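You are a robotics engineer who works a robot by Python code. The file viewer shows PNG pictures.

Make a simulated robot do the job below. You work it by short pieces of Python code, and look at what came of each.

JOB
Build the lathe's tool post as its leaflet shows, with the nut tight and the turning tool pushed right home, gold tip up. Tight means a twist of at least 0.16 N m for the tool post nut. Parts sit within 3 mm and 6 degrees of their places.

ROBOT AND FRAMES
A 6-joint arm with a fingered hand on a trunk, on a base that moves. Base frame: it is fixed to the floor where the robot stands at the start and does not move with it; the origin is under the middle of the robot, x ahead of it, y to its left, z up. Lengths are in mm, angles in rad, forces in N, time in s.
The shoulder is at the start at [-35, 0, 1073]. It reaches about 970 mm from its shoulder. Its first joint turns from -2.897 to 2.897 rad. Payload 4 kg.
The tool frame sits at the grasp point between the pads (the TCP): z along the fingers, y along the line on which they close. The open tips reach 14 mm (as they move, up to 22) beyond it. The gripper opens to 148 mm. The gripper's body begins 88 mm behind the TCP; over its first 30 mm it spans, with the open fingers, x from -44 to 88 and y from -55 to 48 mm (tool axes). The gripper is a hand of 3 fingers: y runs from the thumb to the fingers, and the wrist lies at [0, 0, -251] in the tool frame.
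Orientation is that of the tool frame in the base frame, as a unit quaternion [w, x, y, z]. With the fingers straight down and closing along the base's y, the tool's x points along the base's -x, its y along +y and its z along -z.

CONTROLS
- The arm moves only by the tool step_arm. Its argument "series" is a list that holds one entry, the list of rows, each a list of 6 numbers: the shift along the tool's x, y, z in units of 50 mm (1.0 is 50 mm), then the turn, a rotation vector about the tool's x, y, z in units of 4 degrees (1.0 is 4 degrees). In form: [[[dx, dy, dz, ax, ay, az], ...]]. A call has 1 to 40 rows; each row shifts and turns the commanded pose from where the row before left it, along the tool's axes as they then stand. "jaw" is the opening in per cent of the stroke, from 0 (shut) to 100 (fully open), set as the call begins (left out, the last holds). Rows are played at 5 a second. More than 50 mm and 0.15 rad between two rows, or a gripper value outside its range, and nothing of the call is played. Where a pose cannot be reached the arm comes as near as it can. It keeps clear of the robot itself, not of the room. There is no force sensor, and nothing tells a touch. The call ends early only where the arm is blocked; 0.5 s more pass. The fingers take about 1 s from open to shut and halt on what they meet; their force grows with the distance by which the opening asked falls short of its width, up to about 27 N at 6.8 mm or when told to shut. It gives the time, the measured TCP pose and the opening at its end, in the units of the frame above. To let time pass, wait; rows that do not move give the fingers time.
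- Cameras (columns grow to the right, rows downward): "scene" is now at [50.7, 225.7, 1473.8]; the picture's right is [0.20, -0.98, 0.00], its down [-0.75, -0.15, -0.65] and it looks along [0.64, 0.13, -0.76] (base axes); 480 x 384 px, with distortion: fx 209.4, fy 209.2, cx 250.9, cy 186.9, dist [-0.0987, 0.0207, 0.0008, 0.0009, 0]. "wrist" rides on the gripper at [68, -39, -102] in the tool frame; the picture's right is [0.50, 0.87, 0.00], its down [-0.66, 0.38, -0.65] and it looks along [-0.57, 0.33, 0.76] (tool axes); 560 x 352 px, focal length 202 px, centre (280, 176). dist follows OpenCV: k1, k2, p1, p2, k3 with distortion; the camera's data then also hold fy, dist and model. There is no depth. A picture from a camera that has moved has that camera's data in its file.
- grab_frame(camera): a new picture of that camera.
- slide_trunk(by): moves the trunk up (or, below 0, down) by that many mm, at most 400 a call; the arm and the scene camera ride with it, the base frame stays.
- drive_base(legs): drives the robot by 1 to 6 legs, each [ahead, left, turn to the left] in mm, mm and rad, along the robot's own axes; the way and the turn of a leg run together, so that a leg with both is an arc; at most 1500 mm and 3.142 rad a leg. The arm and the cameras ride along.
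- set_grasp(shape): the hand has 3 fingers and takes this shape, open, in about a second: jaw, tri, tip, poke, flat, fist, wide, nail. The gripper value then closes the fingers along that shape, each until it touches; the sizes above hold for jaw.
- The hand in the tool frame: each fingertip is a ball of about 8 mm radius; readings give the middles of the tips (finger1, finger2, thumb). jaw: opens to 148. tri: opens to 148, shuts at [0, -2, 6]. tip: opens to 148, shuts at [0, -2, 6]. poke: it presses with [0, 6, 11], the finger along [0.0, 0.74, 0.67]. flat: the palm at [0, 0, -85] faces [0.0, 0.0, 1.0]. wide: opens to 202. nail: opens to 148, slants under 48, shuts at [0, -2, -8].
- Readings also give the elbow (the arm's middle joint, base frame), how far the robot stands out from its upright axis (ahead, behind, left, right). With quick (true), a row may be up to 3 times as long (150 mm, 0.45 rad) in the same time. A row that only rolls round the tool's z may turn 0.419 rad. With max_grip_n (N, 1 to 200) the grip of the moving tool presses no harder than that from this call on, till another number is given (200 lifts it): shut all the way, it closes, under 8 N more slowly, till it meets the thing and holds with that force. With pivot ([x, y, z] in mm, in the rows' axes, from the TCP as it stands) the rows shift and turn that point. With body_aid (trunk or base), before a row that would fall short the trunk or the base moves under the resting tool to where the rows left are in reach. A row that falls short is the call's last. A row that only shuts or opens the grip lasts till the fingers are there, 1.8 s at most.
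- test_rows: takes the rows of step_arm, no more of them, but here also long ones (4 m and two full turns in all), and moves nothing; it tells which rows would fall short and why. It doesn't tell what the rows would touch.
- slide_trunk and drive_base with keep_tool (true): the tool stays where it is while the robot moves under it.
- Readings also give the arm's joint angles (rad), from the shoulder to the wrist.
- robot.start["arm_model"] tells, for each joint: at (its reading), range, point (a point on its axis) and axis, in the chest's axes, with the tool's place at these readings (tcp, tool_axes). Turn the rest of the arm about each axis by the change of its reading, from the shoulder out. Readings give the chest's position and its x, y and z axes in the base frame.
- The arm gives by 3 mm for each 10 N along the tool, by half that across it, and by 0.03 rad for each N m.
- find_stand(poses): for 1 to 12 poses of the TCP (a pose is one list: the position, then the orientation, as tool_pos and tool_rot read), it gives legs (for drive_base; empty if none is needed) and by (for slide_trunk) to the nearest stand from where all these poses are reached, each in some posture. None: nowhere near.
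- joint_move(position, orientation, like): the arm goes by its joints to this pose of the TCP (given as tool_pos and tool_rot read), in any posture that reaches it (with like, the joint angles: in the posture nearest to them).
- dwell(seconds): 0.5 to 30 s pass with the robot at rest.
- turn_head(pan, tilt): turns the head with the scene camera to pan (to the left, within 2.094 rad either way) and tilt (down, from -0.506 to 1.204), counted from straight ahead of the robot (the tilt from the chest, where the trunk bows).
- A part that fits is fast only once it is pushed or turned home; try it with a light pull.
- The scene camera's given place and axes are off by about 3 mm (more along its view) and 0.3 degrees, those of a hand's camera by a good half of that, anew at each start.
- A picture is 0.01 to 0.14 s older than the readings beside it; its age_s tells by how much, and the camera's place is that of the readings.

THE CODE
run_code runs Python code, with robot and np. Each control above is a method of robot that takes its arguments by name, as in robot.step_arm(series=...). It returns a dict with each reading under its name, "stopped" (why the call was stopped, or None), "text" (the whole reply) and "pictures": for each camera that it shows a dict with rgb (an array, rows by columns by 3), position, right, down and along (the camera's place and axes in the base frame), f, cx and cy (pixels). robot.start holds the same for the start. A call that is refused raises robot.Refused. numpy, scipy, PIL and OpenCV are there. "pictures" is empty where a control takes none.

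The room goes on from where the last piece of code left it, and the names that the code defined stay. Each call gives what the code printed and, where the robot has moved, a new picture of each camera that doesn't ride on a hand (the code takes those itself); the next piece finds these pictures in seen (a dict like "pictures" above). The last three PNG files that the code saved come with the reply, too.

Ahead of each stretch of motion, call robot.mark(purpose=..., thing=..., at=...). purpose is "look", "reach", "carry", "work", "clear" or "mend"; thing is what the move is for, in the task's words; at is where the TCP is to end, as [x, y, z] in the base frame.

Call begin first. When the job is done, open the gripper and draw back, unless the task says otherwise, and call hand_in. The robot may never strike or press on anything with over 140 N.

Request:
begin()

```text
The code runs in /workdir/runs/start0.
t: 0.0
tool_pos: [228.5, 259.4, 1203.2]
tool_rot: [0.001, -0.001, 1.0, -0.001]
gripper_width: 147.6
shape: jaw
fingertips: [[71.5, 40.7, 6.5], [-70.9, 40.8, 6.3], [-0.2, -82.2, 5.7]]
joint angles: [-0.929, -0.155, 0.0, 1.707, -0.136, 1.487, -0.637]
elbow: [19.0, -13.9, 1446.3]
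trunk travel left (down, up): [-225.0, 92.0]
robot x, y, heading: [-0.3, -0.2, -0.002]
stands out: [310.0, 302.0, 341.0, 260.0]
chest position: [-64.5, 1.0, 1076.9]
chest axes: [[0.9857, 0.0, -0.1686], [0.0, 1.0, 0.0], [0.1686, 0.0, 0.9857]]
head pan, tilt: [0.204, 0.866]
at 0 s; pictures: scene
```

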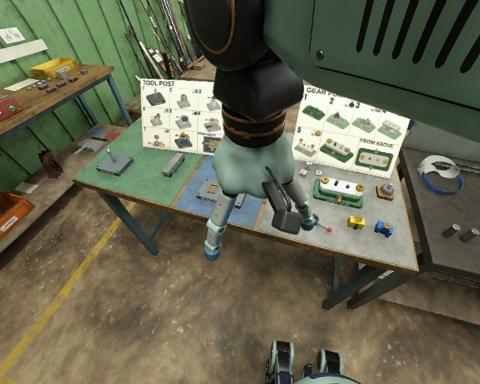

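```python
import numpy as np, cv2
from PIL import Image
print({k:v for k,v in robot.start.items() if k not in ('pictures','text')})
print(robot.start['text'])
for c in ['scene','wrist']:
    r=robot.grab_frame(camera=c)
    p=r['pictures'][c]
    print({k:v for k,v in p.items() if k!='rgb'})
    im=Image.fromarray(p['rgb']); im=im.resize((im.width*3,im.height*3),Image.LANCZOS); im.save(f'{c}0.png')
```

```text
{'stopped': None, 't': 0.0, 'tool_pos': [228.5, 259.4, 1203.2], 'tool_rot': [0.001, -0.001, 1.0, -0.001], 'gripper_width': 147.6, 'shape': 'jaw', 'fingertips': [[71.5, 40.7, 6.5], [-70.9, 40.8, 6.3], [-0.2, -82.2, 5.7]], 'joint angles': [-0.929, -0.155, 0.0, 1.707, -0.136, 1.487, -0.637], 'elbow': [19.0, -13.9, 1446.3], 'trunk travel left (down, up)': [-225.0, 92.0], 'robot x, y, heading': [-0.3, -0.2, -0.002], 'stands out': [310.0, 302.0, 341.0, 260.0], 'chest position': [-64.5, 1.0, 1076.9], 'chest axes': [[0.9857, 0.0, -0.1686], [0.0, 1.0, 0.0], [0.1686, 0.0, 0.9857]], 'head pan, tilt': [0.204, 0.866], 'arm_model': {'at': [-0.92904, -0.15499, 0.0, 1.70763, -0.13614, 1.48754, -0.63739], 'range': [[-2.86234, 2.86234], [-1.46608, 2.05949], [0.0, 0.0], [0.03491, 2.56563], [-2.86234, 2.86234], [-2.00713, 2.00713], [-3.00197, 3.00197]], 'point': [[30.0, 0.0, -167.5], [30.0, 0.0, 0.0], [19.6, -13.9, 111.0], [17.9, -16.2, 375.8], [83.7, 71.8, 415.8], [224.3, 260.0, 420.0], [236.2, 260.0, 351.0]], 'axis': [[0.0, 0.0, -1.0], [-0.801, 0.5986, 0.0], [0.0, 0.0, 0.0], [-0.801, 0.5986, 0.0], [0.5985, 0.8009, 0.0181], [-0.7921, 0.5951, -0.1357], [0.1688, -0.0001, -0.9857]], 'slides': [False, False, False, False, False, False, False], 'tcp': [266.6, 260.0, 173.0], 'tool_axes': [[-0.9857, 0.0, -0.1688], [0.0, 1.0, 0.0], [0.1688, -0.0001, -0.9857]]}}
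t: 0.0
tool_pos: [228.5, 259.4, 1203.2]
tool_rot: [0.001, -0.001, 1.0, -0.001]
gripper_width: 147.6
shape: jaw
fingertips: [[71.5, 40.7, 6.5], [-70.9, 40.8, 6.3], [-0.2, -82.2, 5.7]]
joint angles: [-0.929, -0.155, 0.0, 1.707, -0.136, 1.487, -0.637]
elbow: [19.0, -13.9, 1446.3]
trunk travel left (down, up): [-225.0, 92.0]
robot x, y, heading: [-0.3, -0.2, -0.002]
stands out: [310.0, 302.0, 341.0, 260.0]
chest position: [-64.5, 1.0, 1076.9]
chest axes: [[0.9857, 0.0, -0.1686], [0.0, 1.0, 0.0], [0.1686, 0.0, 0.9857]]
head pan, tilt: [0.204, 0.866]
{'position': array([  50.7,  225.7, 1473.8]), 'right': array([ 0.2021, -0.9794,  0.    ]), 'down': array([-0.7453, -0.1538, -0.6488]), 'along': array([ 0.6354,  0.1311, -0.761 ]), 'f': 209.4, 'cx': 250.9, 'cy': 186.9, 'fy': 209.2, 'dist': array([-0.0987,  0.0207,  0.0008,  0.0009,  0.    ]), 'model': 'radial', 'age_s': 0.054}
{'position': array([ 160.5,  220.4, 1304.9]), 'right': array([-4.993e-01,  8.664e-01, -7.000e-04]), 'down': array([0.6551, 0.3779, 0.6543]), 'along': array([ 0.5672,  0.3262, -0.7563]), 'f': 202.2, 'cx': 280.0, 'cy': 176.0, 'age_s': 0.034}
at 0 s; pictures: scene0.png, wrist0.png
```

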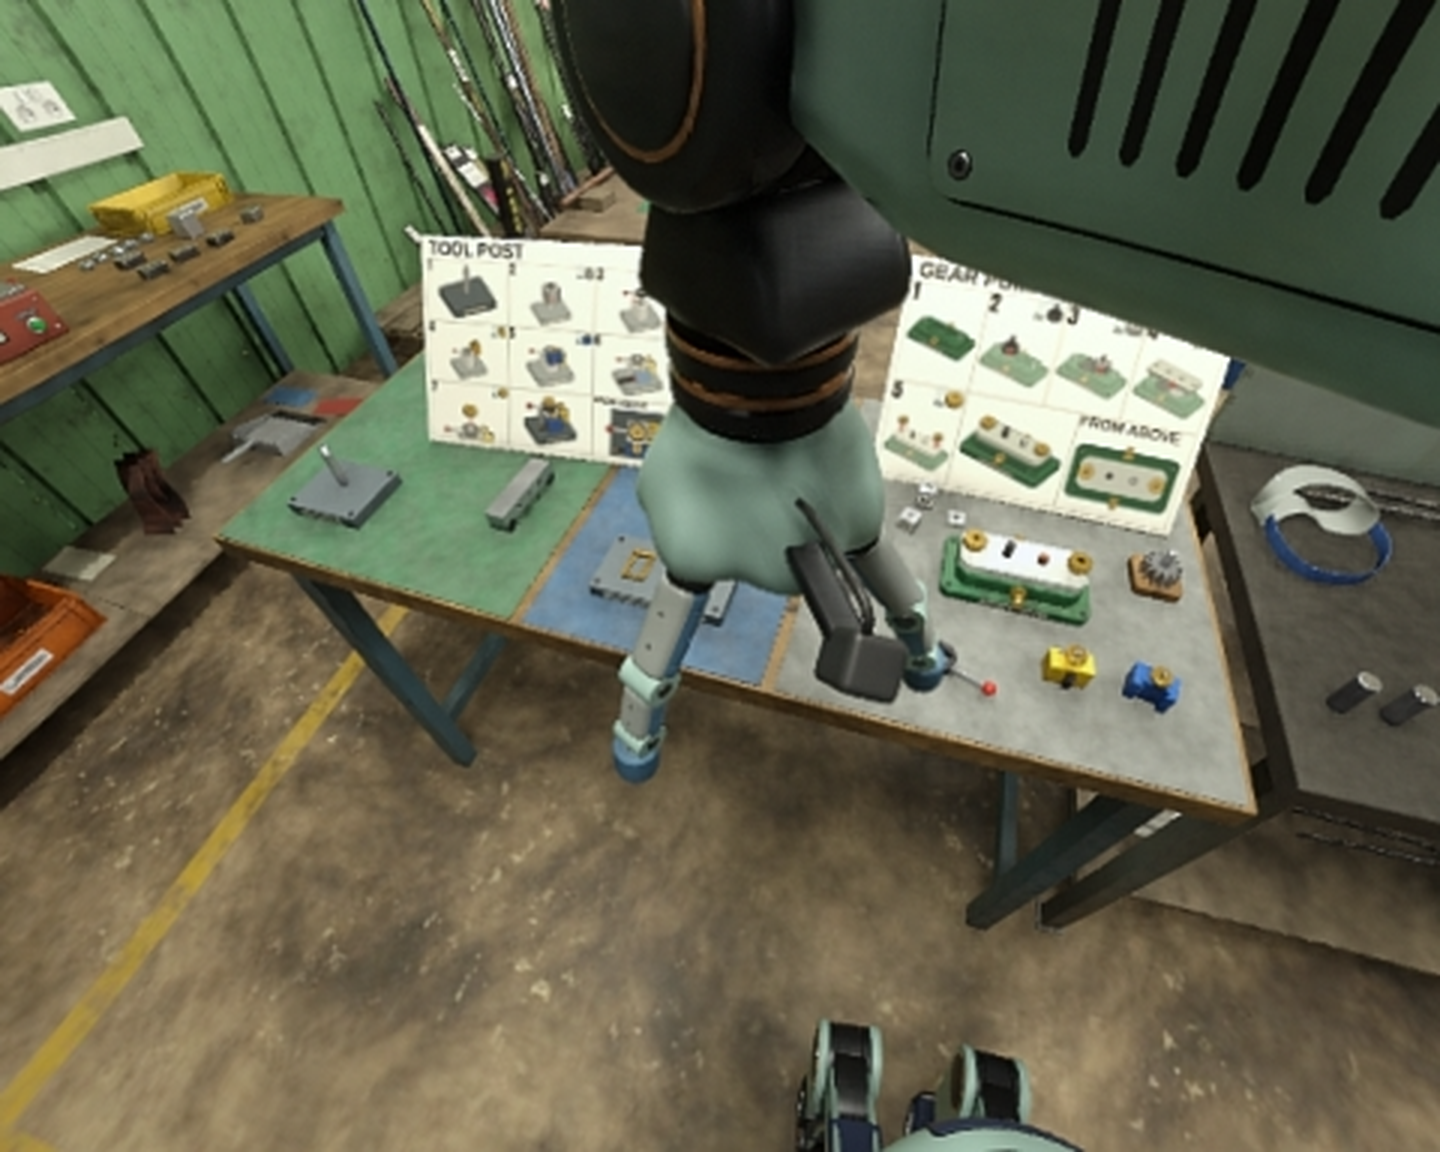

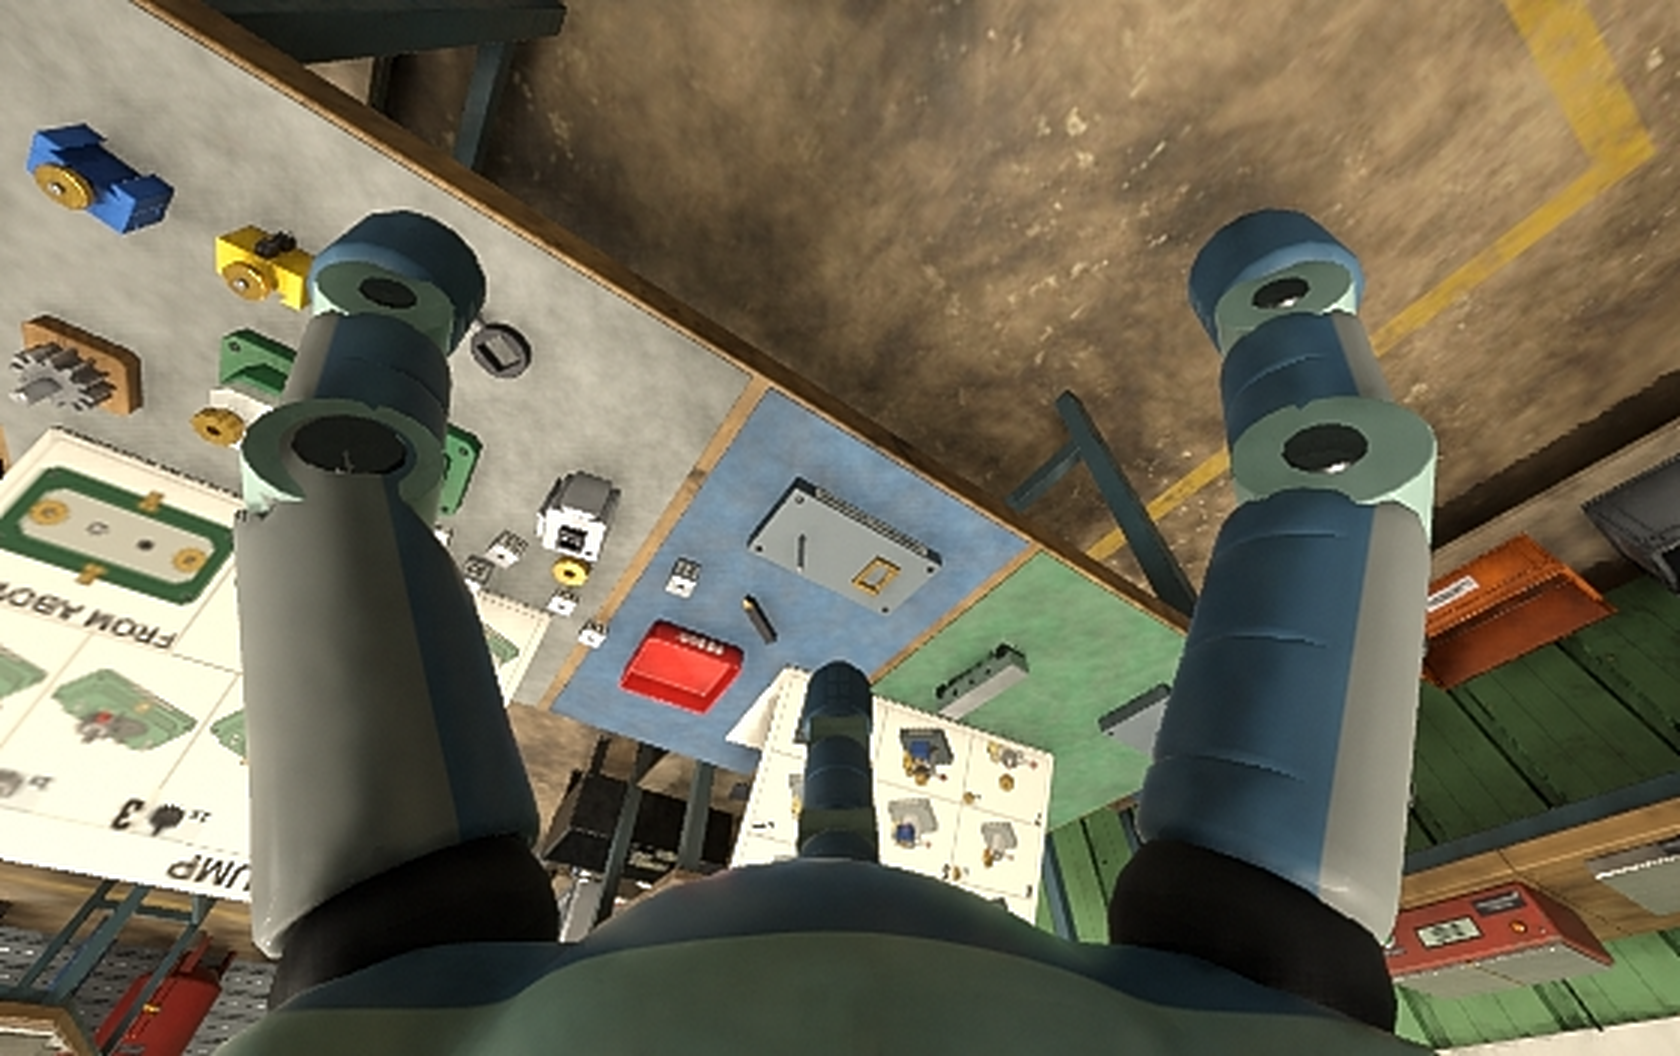

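```python
from scipy.spatial.transform import Rotation as Rot
np.set_printoptions(precision=1,suppress=True,linewidth=160)
def grab(c):
    return robot.grab_frame(camera=c)['pictures'][c]
def ray(p,u,v):
    if 'dist' in p:
        K=np.array([[p['f'],0,p['cx']],[0,p.get('fy',p['f']),p['cy']],[0,0,1]])
        x,y=cv2.undistortPointsIter(np.array([[[u,v]]],float),K,np.array(p['dist'],float),None,None,(3,100,1e-9))[0,0]
    else:
        x=(u-p['cx'])/p['f']; y=(v-p['cy'])/p['f']
    d=x*np.array(p['right'])+y*np.array(p['down'])+np.array(p['along'])
    return np.array(p['position'],float),d/np.linalg.norm(d)
def onz(p,u,v,z):
    o,d=ray(p,u,v); return o+d*(z-o[2])/d[2]
def proj(p,X):
    X=np.atleast_2d(np.array(X,float))-np.array(p['position'])
    c=np.stack([X@np.array(p['right']),X@np.array(p['down']),X@np.array(p['along'])],1)
    x=c[:,0]/c[:,2]; y=c[:,1]/c[:,2]
    if 'dist' in p:
        k1,k2,p1,p2,k3=p['dist']; r2=x*x+y*y; f=1+k1*r2+k2*r2*r2+k3*r2**3
        x,y=x*f+2*p1*x*y+p2*(r2+2*x*x), y*f+p1*(r2+2*y*y)+2*p2*x*y
    return np.stack([p['cx']+p['f']*x,p['cy']+p.get('fy',p['f'])*y],1)
def tri(obs):
    A=np.zeros((3,3));b=np.zeros(3);rs=[]
    for p,u,v in obs:
        o,d=ray(p,u,v);M=np.eye(3)-np.outer(d,d);A+=M;b+=M@o;rs.append((o,M))
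    X=np.linalg.solve(A,b)
    return X,[round(float(np.linalg.norm(M@(X-o))),1) for o,M in rs]
def crop(p,box,s,name,rot=0,grid=True):
    u0,v0,u1,v1=box
    im=p['rgb'][v0:v1,u0:u1]
    im=cv2.resize(im,None,fx=s,fy=s,interpolation=cv2.INTER_CUBIC).copy()
    if grid:
        st=10 if (u1-u0)<=160 else 20
        for u in range((u0//st+1)*st,u1,st):
            x=int((u-u0+.5)*s); cv2.line(im,(x,0),(x,8),(255,0,0),1); cv2.putText(im,str(u),(x-12,20),0,0.38,(255,0,0),1)
        for v in range((v0//st+1)*st,v1,st):
            y=int((v-v0+.5)*s); cv2.line(im,(0,y),(8,y),(255,0,0),1); cv2.putText(im,str(v),(10,y+4),0,0.38,(255,0,0),1)
    if rot: im=np.rot90(im,rot)
    Image.fromarray(im).save(name)
S0=grab('scene');W0=grab('wrist')
c3=lambda u,v:((u+.5)/3-.5,(v+.5)/3-.5)
for n,a,b in [('blueknob',(1161,674),(60,186)),('yelknob',(1076,655),(242,283)),('strip r end',(772,686),(762,381)),('strip l end',(520,618),(1035,548)),('gold frame',(639,566),(876,576)),('plate corner',(587,590),(940,562))]:
    print(n,tri([(S0,*c3(*a)),(W0,*c3(*b))]))
crop(S0,(130,70,240,165),10,'a.png')
crop(W0,(160,110,400,310),6,'b.png',rot=2,grid=False)
```

```text
blueknob (array([ 457.2, -133.9,  907.4]), [0.1, 0.1])
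yelknob (array([460.2, -39. , 916.6]), [2.0, 2.0])
strip r end (array([358.4, 270.9, 919.8]), [0.7, 0.7])
strip l end (array([415.1, 586.7, 866.3]), [0.4, 0.4])
gold frame (array([518.5, 468.4, 873.2]), [1.9, 1.9])
plate corner (array([496.9, 538.2, 834.7]), [3.0, 3.0])
at 0 s; pictures: a.png, b.png
```

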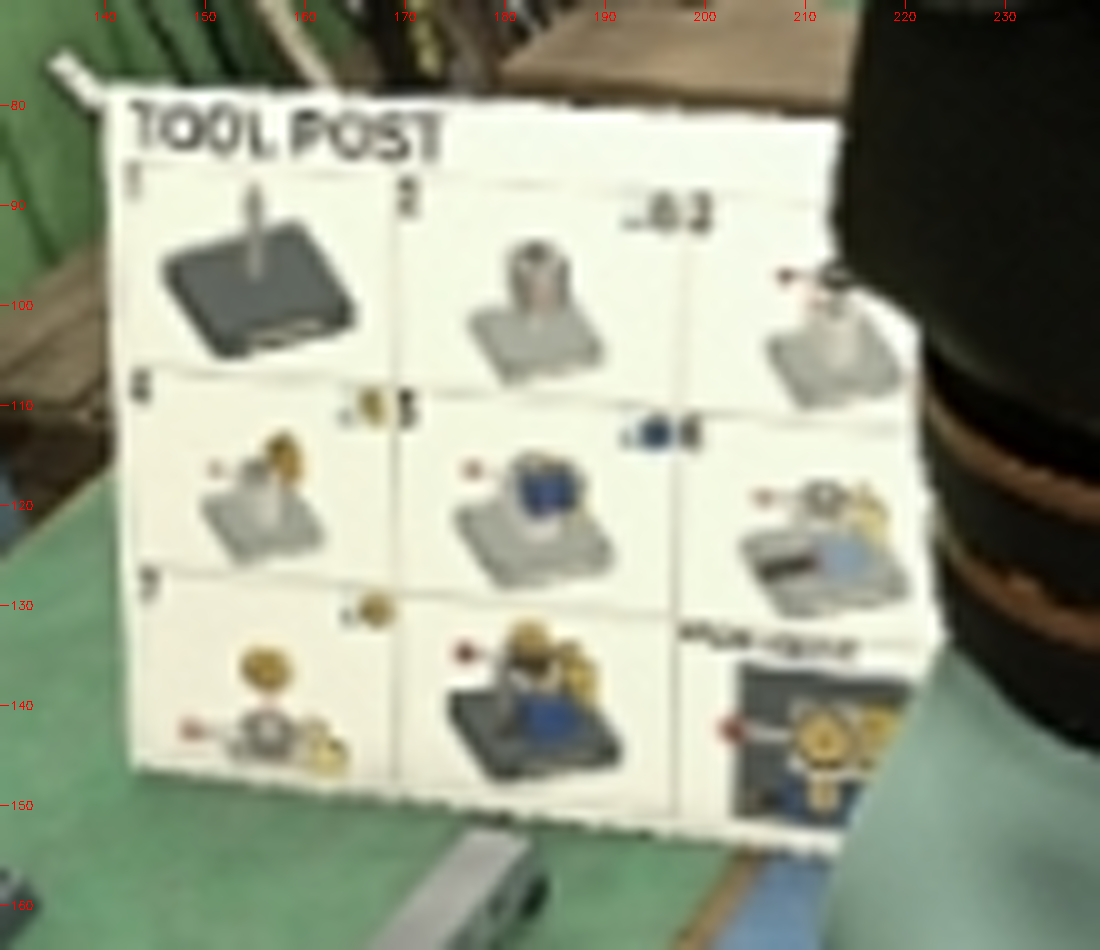

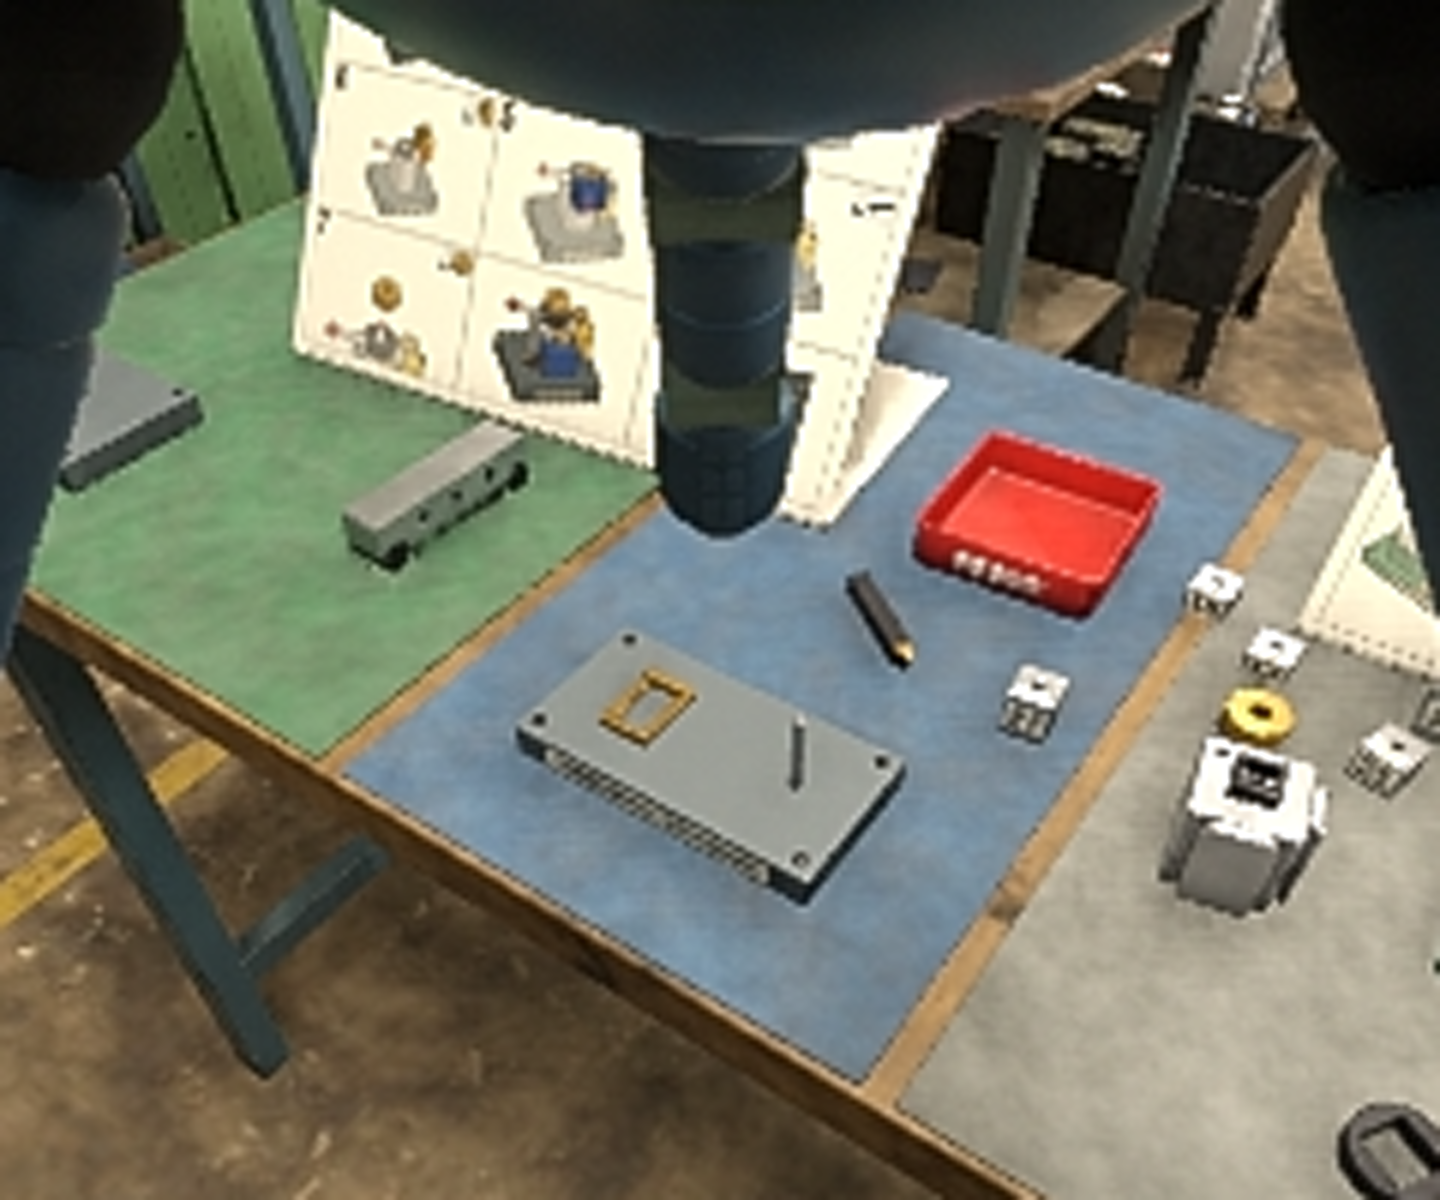

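```python
Z=862
for n,a,h in [('base',(345,488),20),('base corners',(290,500),20),('bc',(354,519),20),('bc',(401,477),20),('leaf BL',(430,440),0),('leaf B',(640,465),0),('tab FL',(218,538),0),('tab FR',(1256,812),0),('ball',(988,688),10),('yel',(1068,672),20),('blue',(1152,690),20),('gearleaf BR',(1172,535),0),('gearleaf BL',(882,478),0)]:
    print(n,onz(S0,*c3(*a),Z+h))
for n,a,h in [('body',(578,520),35),('nut',(570,572),10),('ring',(500,350),10),('tool',(760,618),6),('red',(682,668),15),('leafBR',(787,668),0),('leafBL',(1053,755),0),('blue',(100,180),25),('yel',(265,265),25),('stud',(802,566),15)]:
    print(n,onz(W0,*c3(*a),Z+h))
crop(W0,(0,20,220,220),6,'b.png',rot=2,grid=False)
crop(S0,(280,140,420,260),9,'a.png')
crop(S0,(70,130,210,210),9,'c.png')
```

```text
base [563.1 935.6 882. ]
base corners [ 524.8 1005.   882. ]
bc [509.7 881.8 882. ]
bc [600.2 863.4 882. ]
leaf BL [707.3 888.  862. ]
leaf B [712.3 534.5 862. ]
tab FL [ 451.3 1089.5  862. ]
tab FR [ 339.1 -231.9  862. ]
ball [427.5  42.8 872. ]
yel [458.4 -43.6 882. ]
blue [ 452.4 -135.6  882. ]
gearleaf BR [ 727.  -227.5  862. ]
gearleaf BL [756.  180.9 862. ]
body [572.8 191.1 897. ]
nut [670.9 199.6 872. ]
ring [459.1  96.2 872. ]
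tool [643.6 396.4 868. ]
red [759.2 351.5 877. ]
leafBR [717.  465.6 862. ]
leafBL [710.5 885.3 862. ]
blue [ 455.9 -130.2  887. ]
yel [464.2 -45.1 887. ]
stud [542.4 395.7 877. ]
at 0 s; pictures: b.png, a.png, c.png
```

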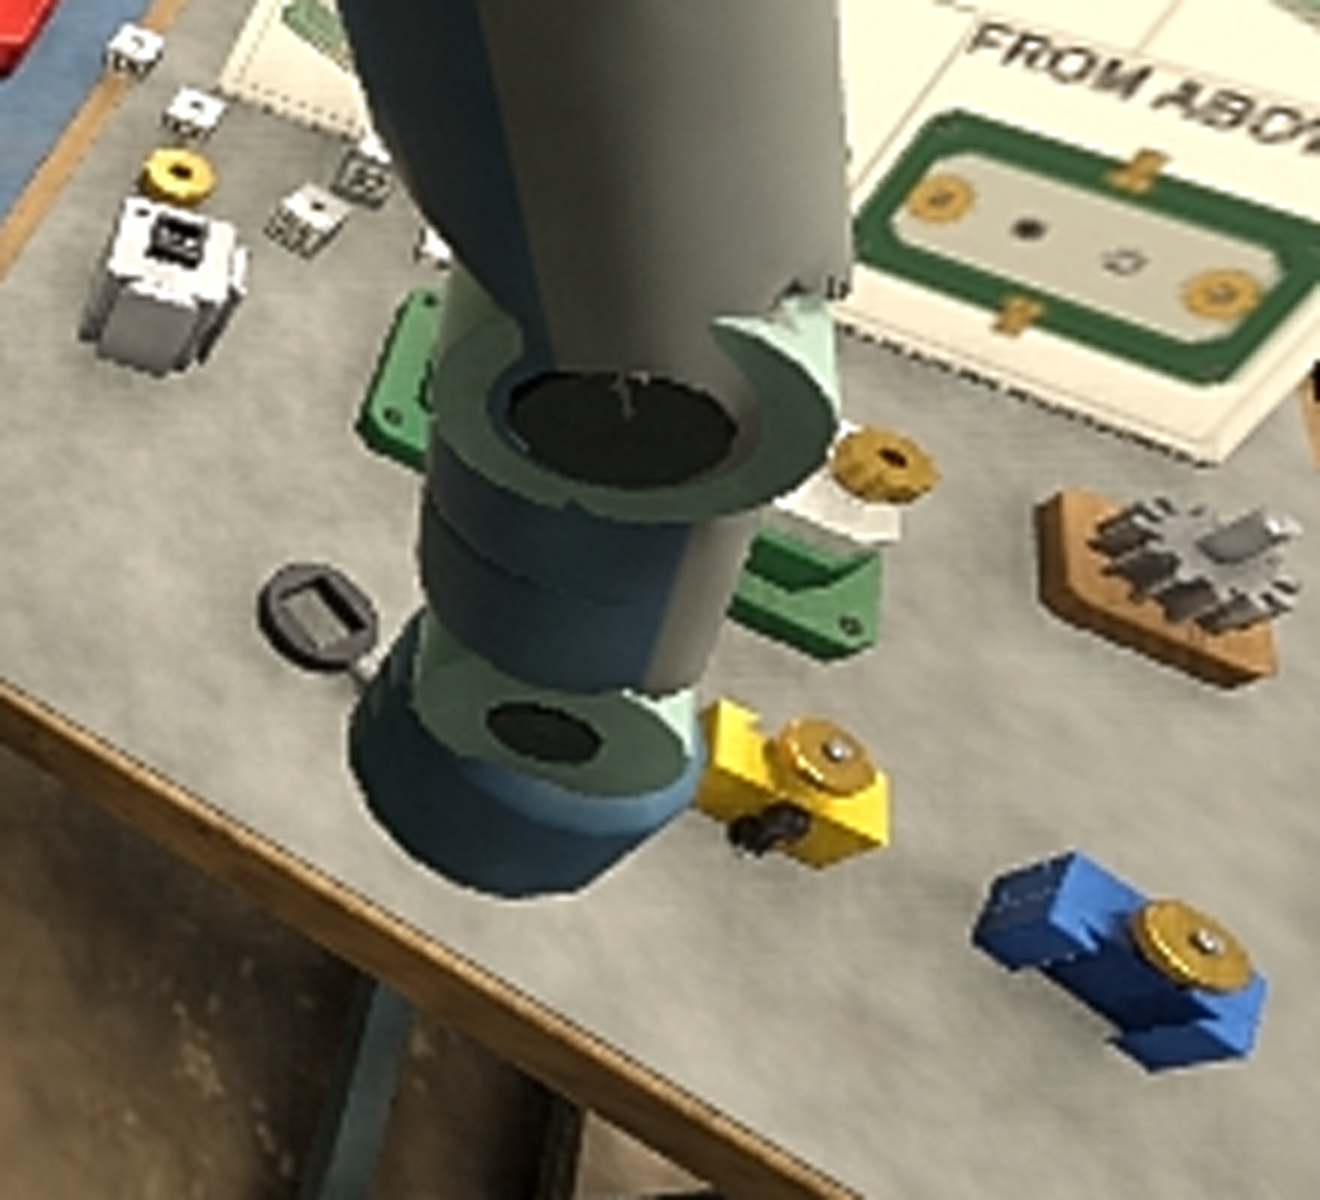

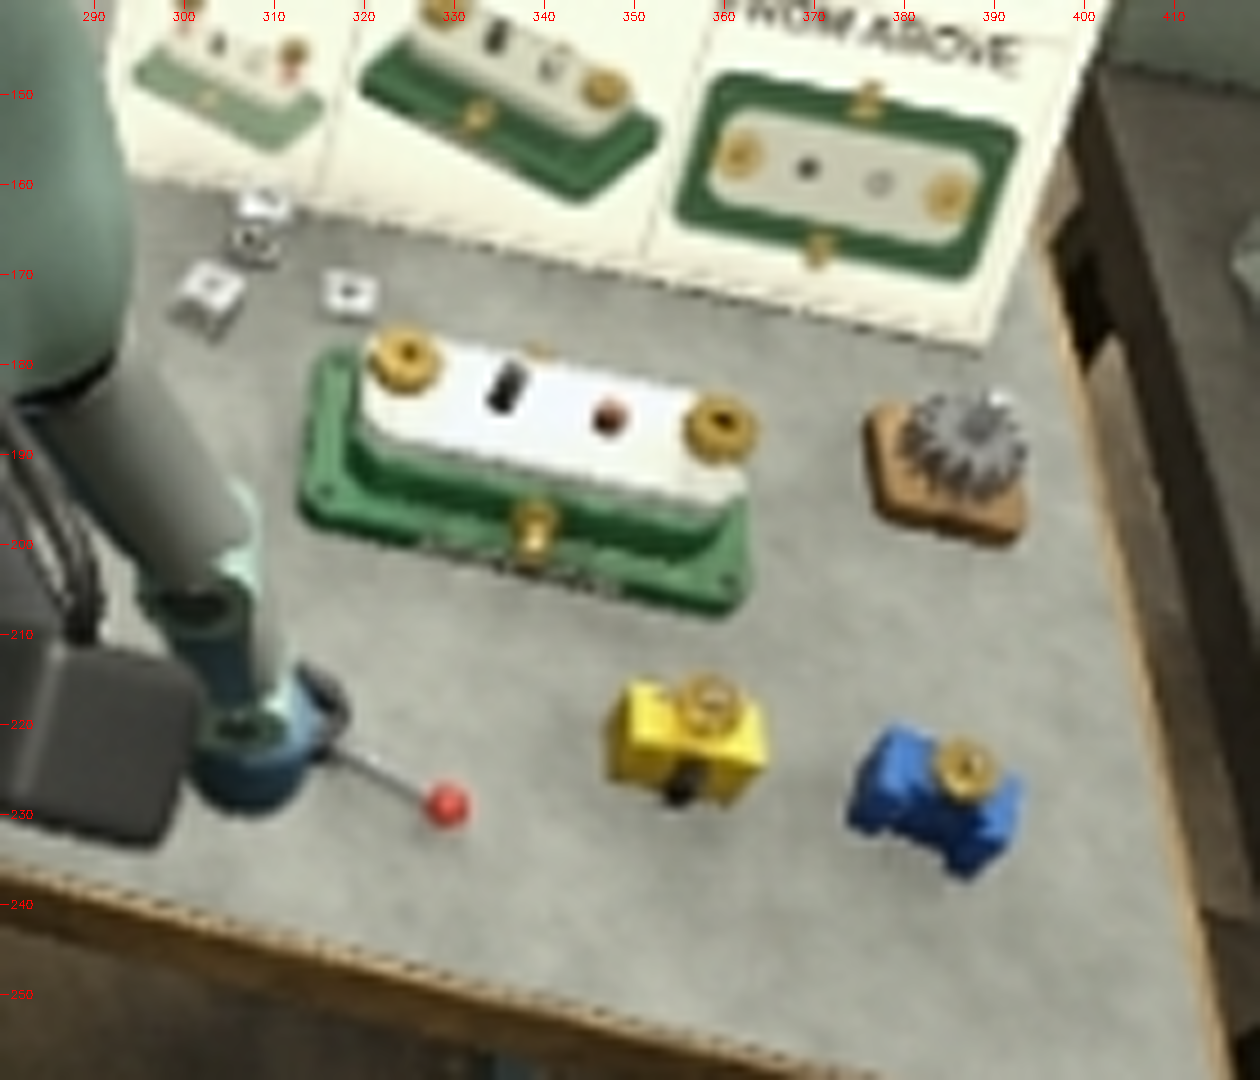

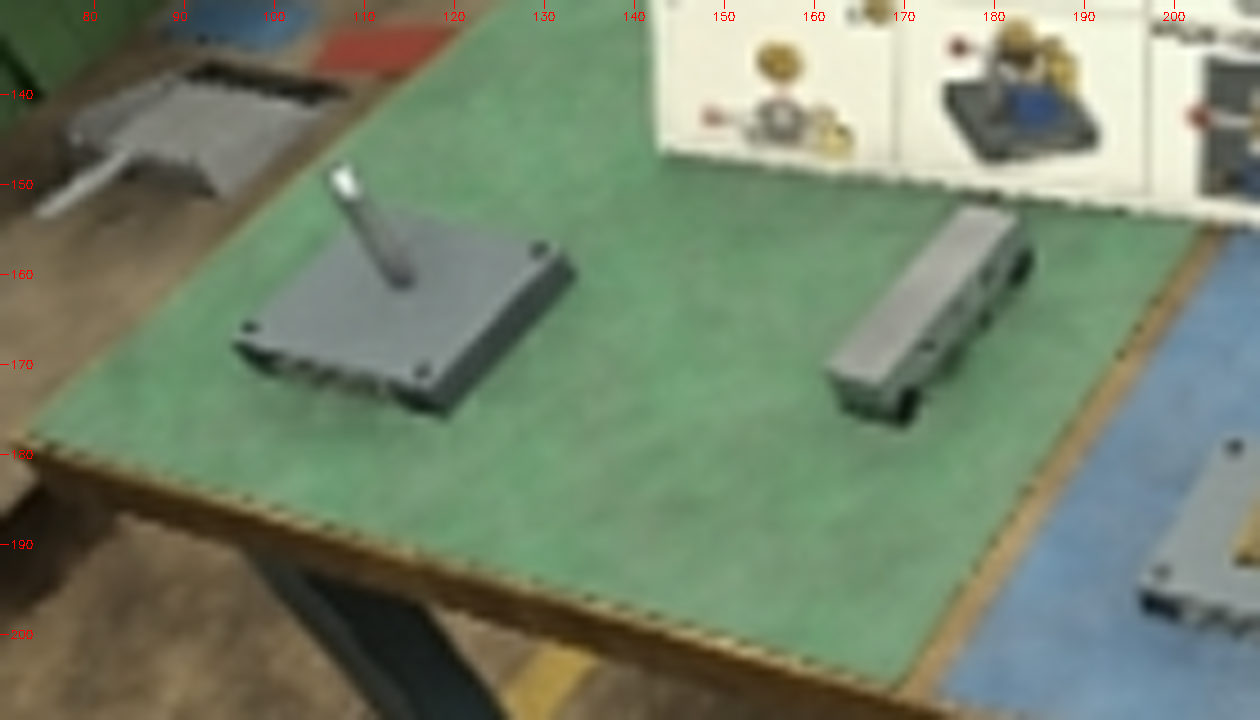

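```python
for n,a in [('leg L foot',(468,762)),('leg R foot',(978,922)),('brace L',(500,640)),('brace R',(1010,775))]:
    print(n,onz(S0,*c3(*a),0))
for n,a in [('knee1',(845,1022)),('knee2',(990,1050)),('dome',(975,1122))]:
    print(n,[onz(S0,*c3(*a),z) for z in (0,300,500,700,900)])
print('leaf top',[onz(S0,*c3(421,236),z) for z in (1100,1130,1160,1190)])
def Rdown(yaw):
    # fingers down; yaw 0 = start orientation
    return Rot.from_euler('z',yaw,degrees=True)*Rot.from_quat([0,1,0,0])
def q(R):
    x,y,z,w=R.as_quat(); return [float(w),float(x),float(y),float(z)]
def Rq(qq): return Rot.from_quat([qq[1],qq[2],qq[3],qq[0]])
P=[[563,936,920],[563,936,1040],[455,-133,885],[573,191,900],[671,200,870],[644,396,868]]
r=robot.find_stand(poses=[list(p)+q(Rdown(0)) for p in P]); print(r)
```

```text
leg L foot [ 497.5 1042.8    0. ]
leg R foot [ 389.4 -191.9    0. ]
brace L [ 850.5 1125.     0. ]
brace R [ 737.5 -270.8    0. ]
knee1 [array([156. ,  65.4,   0. ]), array([134.5,  98. , 300. ]), array([120.3, 119.8, 500. ]), array([106. , 141.5, 700. ]), array([ 91.7, 163.3, 900. ])]
knee2 [array([ 158.9, -217.3,    0. ]), array([ 136.9, -127.1,  300. ]), array([122.2, -67. , 500. ]), array([107.5,  -6.9, 700. ]), array([ 92.8,  53.2, 900. ])]
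dome [array([  39.7, -190.2,    0. ]), array([  41.9, -105.5,  300. ]), array([ 43.4, -49.1, 500. ]), array([ 44.9,   7.4, 700. ]), array([ 46.4,  63.8, 900. ])]
leaf top [array([ 911.9,  932.8, 1100. ]), array([ 842.7,  876.1, 1130. ]), array([ 773.6,  819.3, 1160. ]), array([ 704.5,  762.6, 1190. ])]
{'stopped': None, 'text': 'legs: [[300.0, 450.0, 0.0]]\nby: 0.0', 'legs': [[300.0, 450.0, 0.0]], 'by': 0.0, 'pictures': {}}
at 0 s; pictures: scene
```

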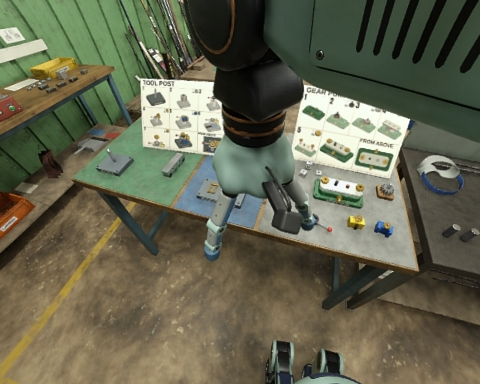

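```python
LOG=[]
def state(r):
    global ST
    if 'tool_pos' in r: ST=r
    return r
def show(r):
    print('t',r['t'],'stopped',r['stopped'],'pos',r['tool_pos'],'rot',r['tool_rot'],'w',r['gripper_width'])
    print('  tips',r['fingertips'],'j',r['joint angles'],'chest',r['chest position'],'base',r['robot x, y, heading'],'out',r['stands out'])
robot.mark(purpose='look',thing='tool post leaflet',at=[448,689,1203])
r=state(robot.drive_base(legs=[[220,430,0]])); show(r)
S1=grab('scene');W1=grab('wrist')
def full(p,name,s=3,rot=0):
    im=cv2.resize(p['rgb'],None,fx=s,fy=s,interpolation=cv2.INTER_CUBIC)
    Image.fromarray(np.rot90(im,rot)).save(name)
full(S1,'a.png');full(W1,'b.png')
```

```text
t 4.6 stopped None pos [449.0, 685.4, 1203.2] rot [0.001, -0.001, 1.0, -0.001] w 147.6
  tips [[71.5, 40.7, 6.5], [-70.9, 40.8, 6.3], [-0.2, -82.2, 5.7]] j [-0.929, -0.155, 0.0, 1.707, -0.136, 1.487, -0.637] chest [156.3, 427.3, 1078.7] base [218.0, 426.8, -0.001] out [310.0, 302.0, 341.0, 260.0]
at 5 s; pictures: scene, a.png, b.png
```

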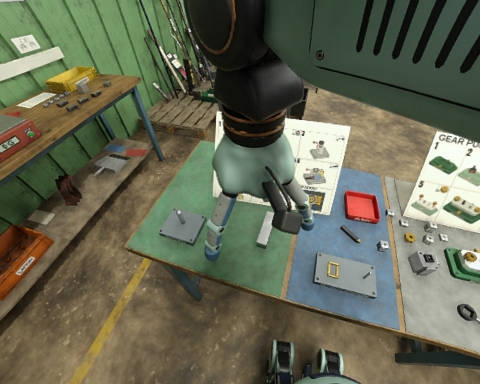

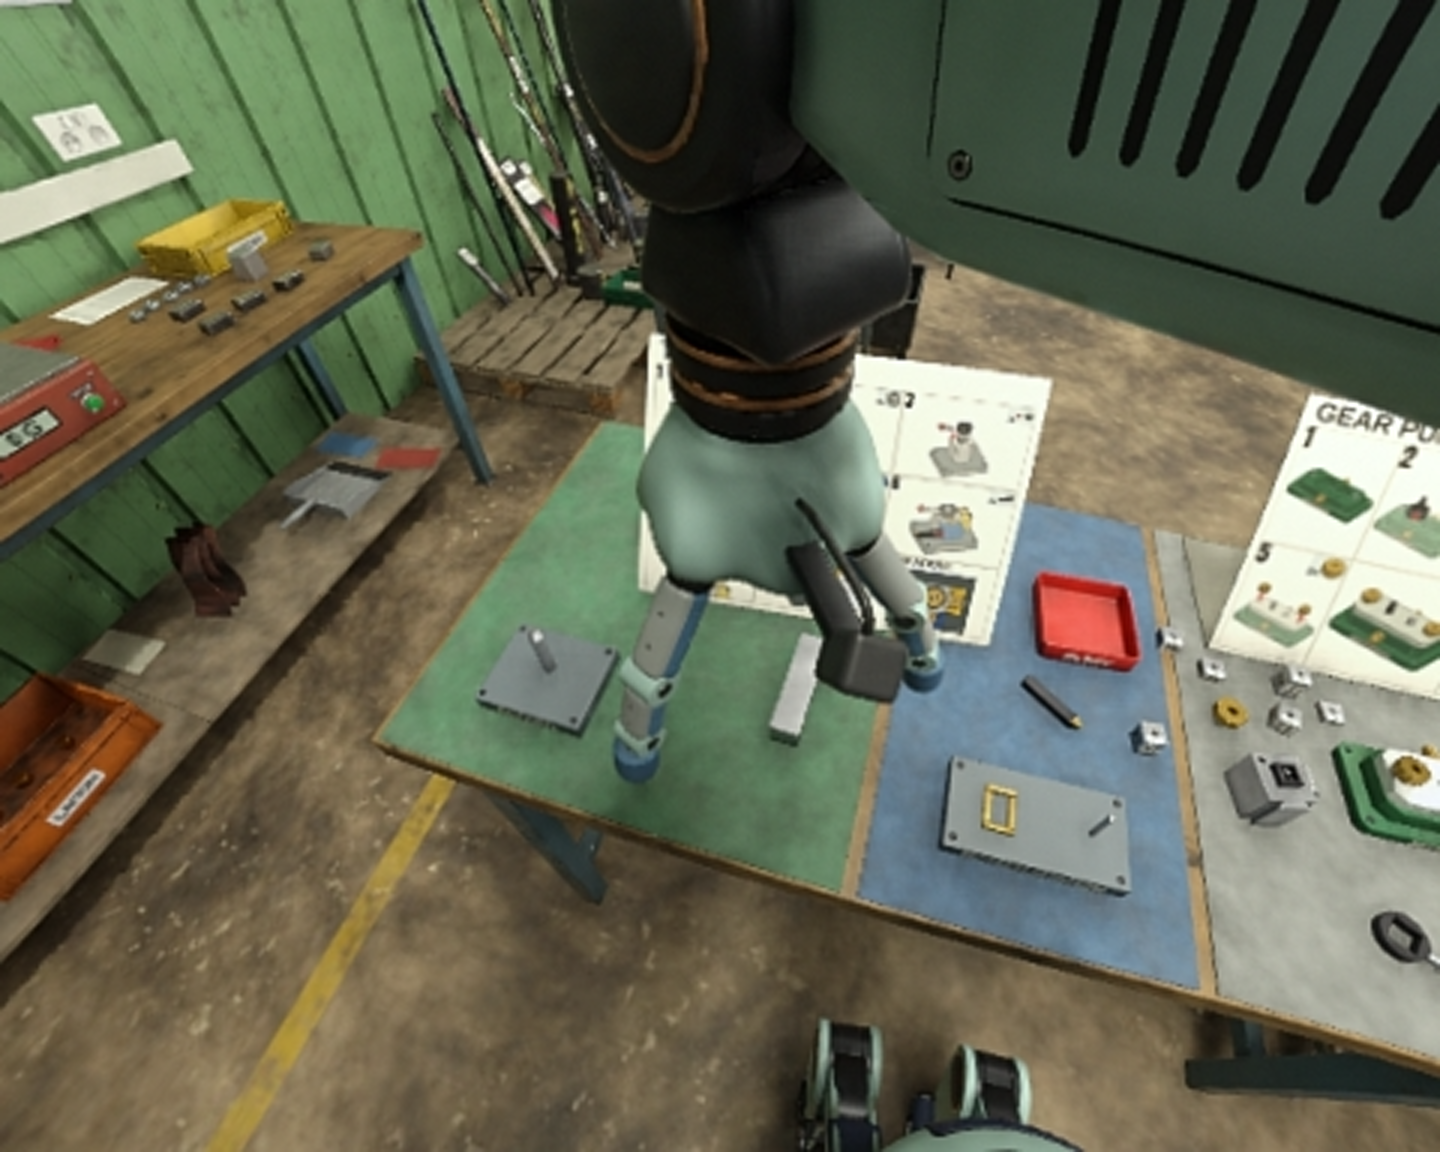

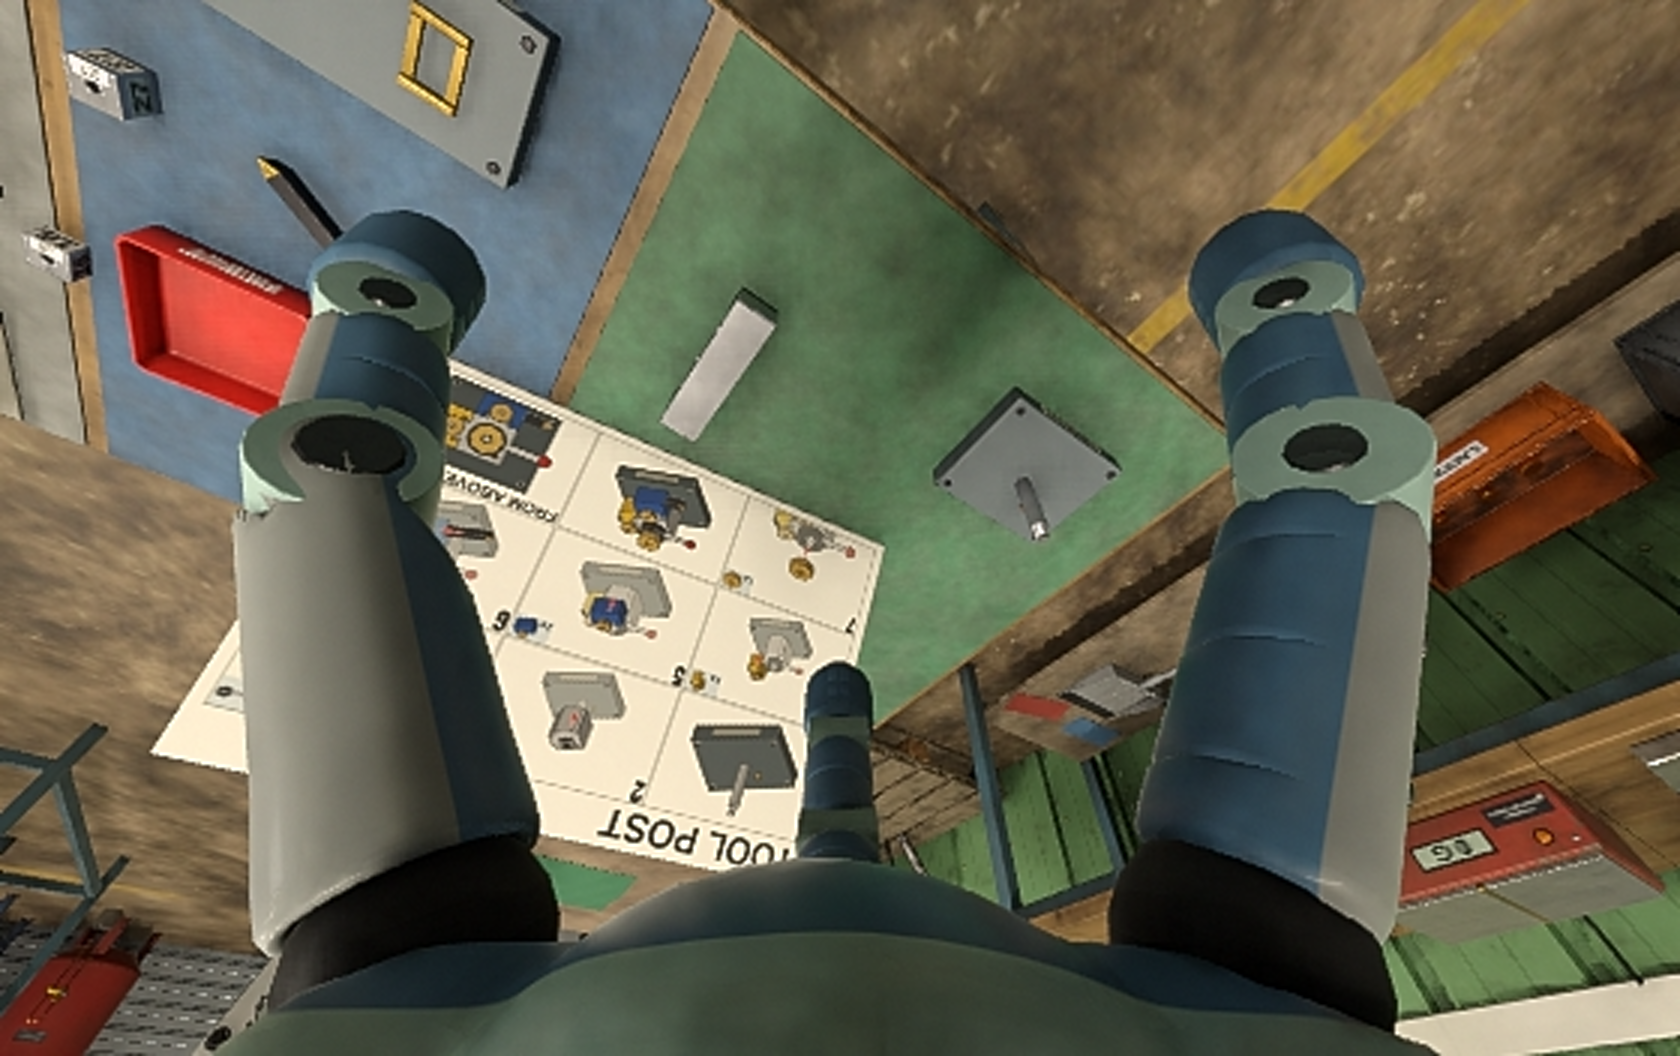

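```python
crop(W1,(140,110,310,295),7,'a.png',rot=2,grid=False)
crop(W1,(300,120,385,190),14,'b.png')
crop(S1,(335,205,480,330),9,'c.png')
print('leaf BL',tri([(S0,*c3(430,440)),(S1,*c3(640,589)),(W1,*c3(884,548))]))
print('leaf BR',tri([(W0,*c3(787,668)),(S1,*c3(989,643))]))
print('leaf TR',tri([(W1,*c3(152,752)),(S1,*c3(1051,380))]))
print('leaf TL',tri([(S0,*c3(421,236)),(S1,*c3(651,335))]))
print('stud top',tri([(S0,*c3(324,449)),(S1,*c3(535,632)),(W1,*c3(1040,535))]))
print('tab corner',tri([(S0,*c3(218,538)),(S1,*c3(375,740))]))
print('strip',tri([(S0,*c3(515,617)),(S1,*c3(842,890)),(W1,*c3(737,30))]))
```

```text
leaf BL (array([707.7, 885.3, 864.8]), [2.5, 1.2, 1.9])
leaf BR (array([712.3, 463.4, 865.9]), [0.2, 0.2])
leaf TR (array([ 860.2,  466.3, 1124.6]), [0.4, 0.4])
leaf TL (array([ 852.7,  883.8, 1126.2]), [0.5, 0.5])
stud top (array([575.3, 942.6, 944.8]), [1.8, 0.4, 1.6])
tab corner (array([ 461.6, 1114.4,  844.8]), [1.1, 1.1])
strip (array([419.6, 599.9, 855.8]), [1.3, 1.5, 1.1])
at 5 s; pictures: a.png, b.png, c.png
```

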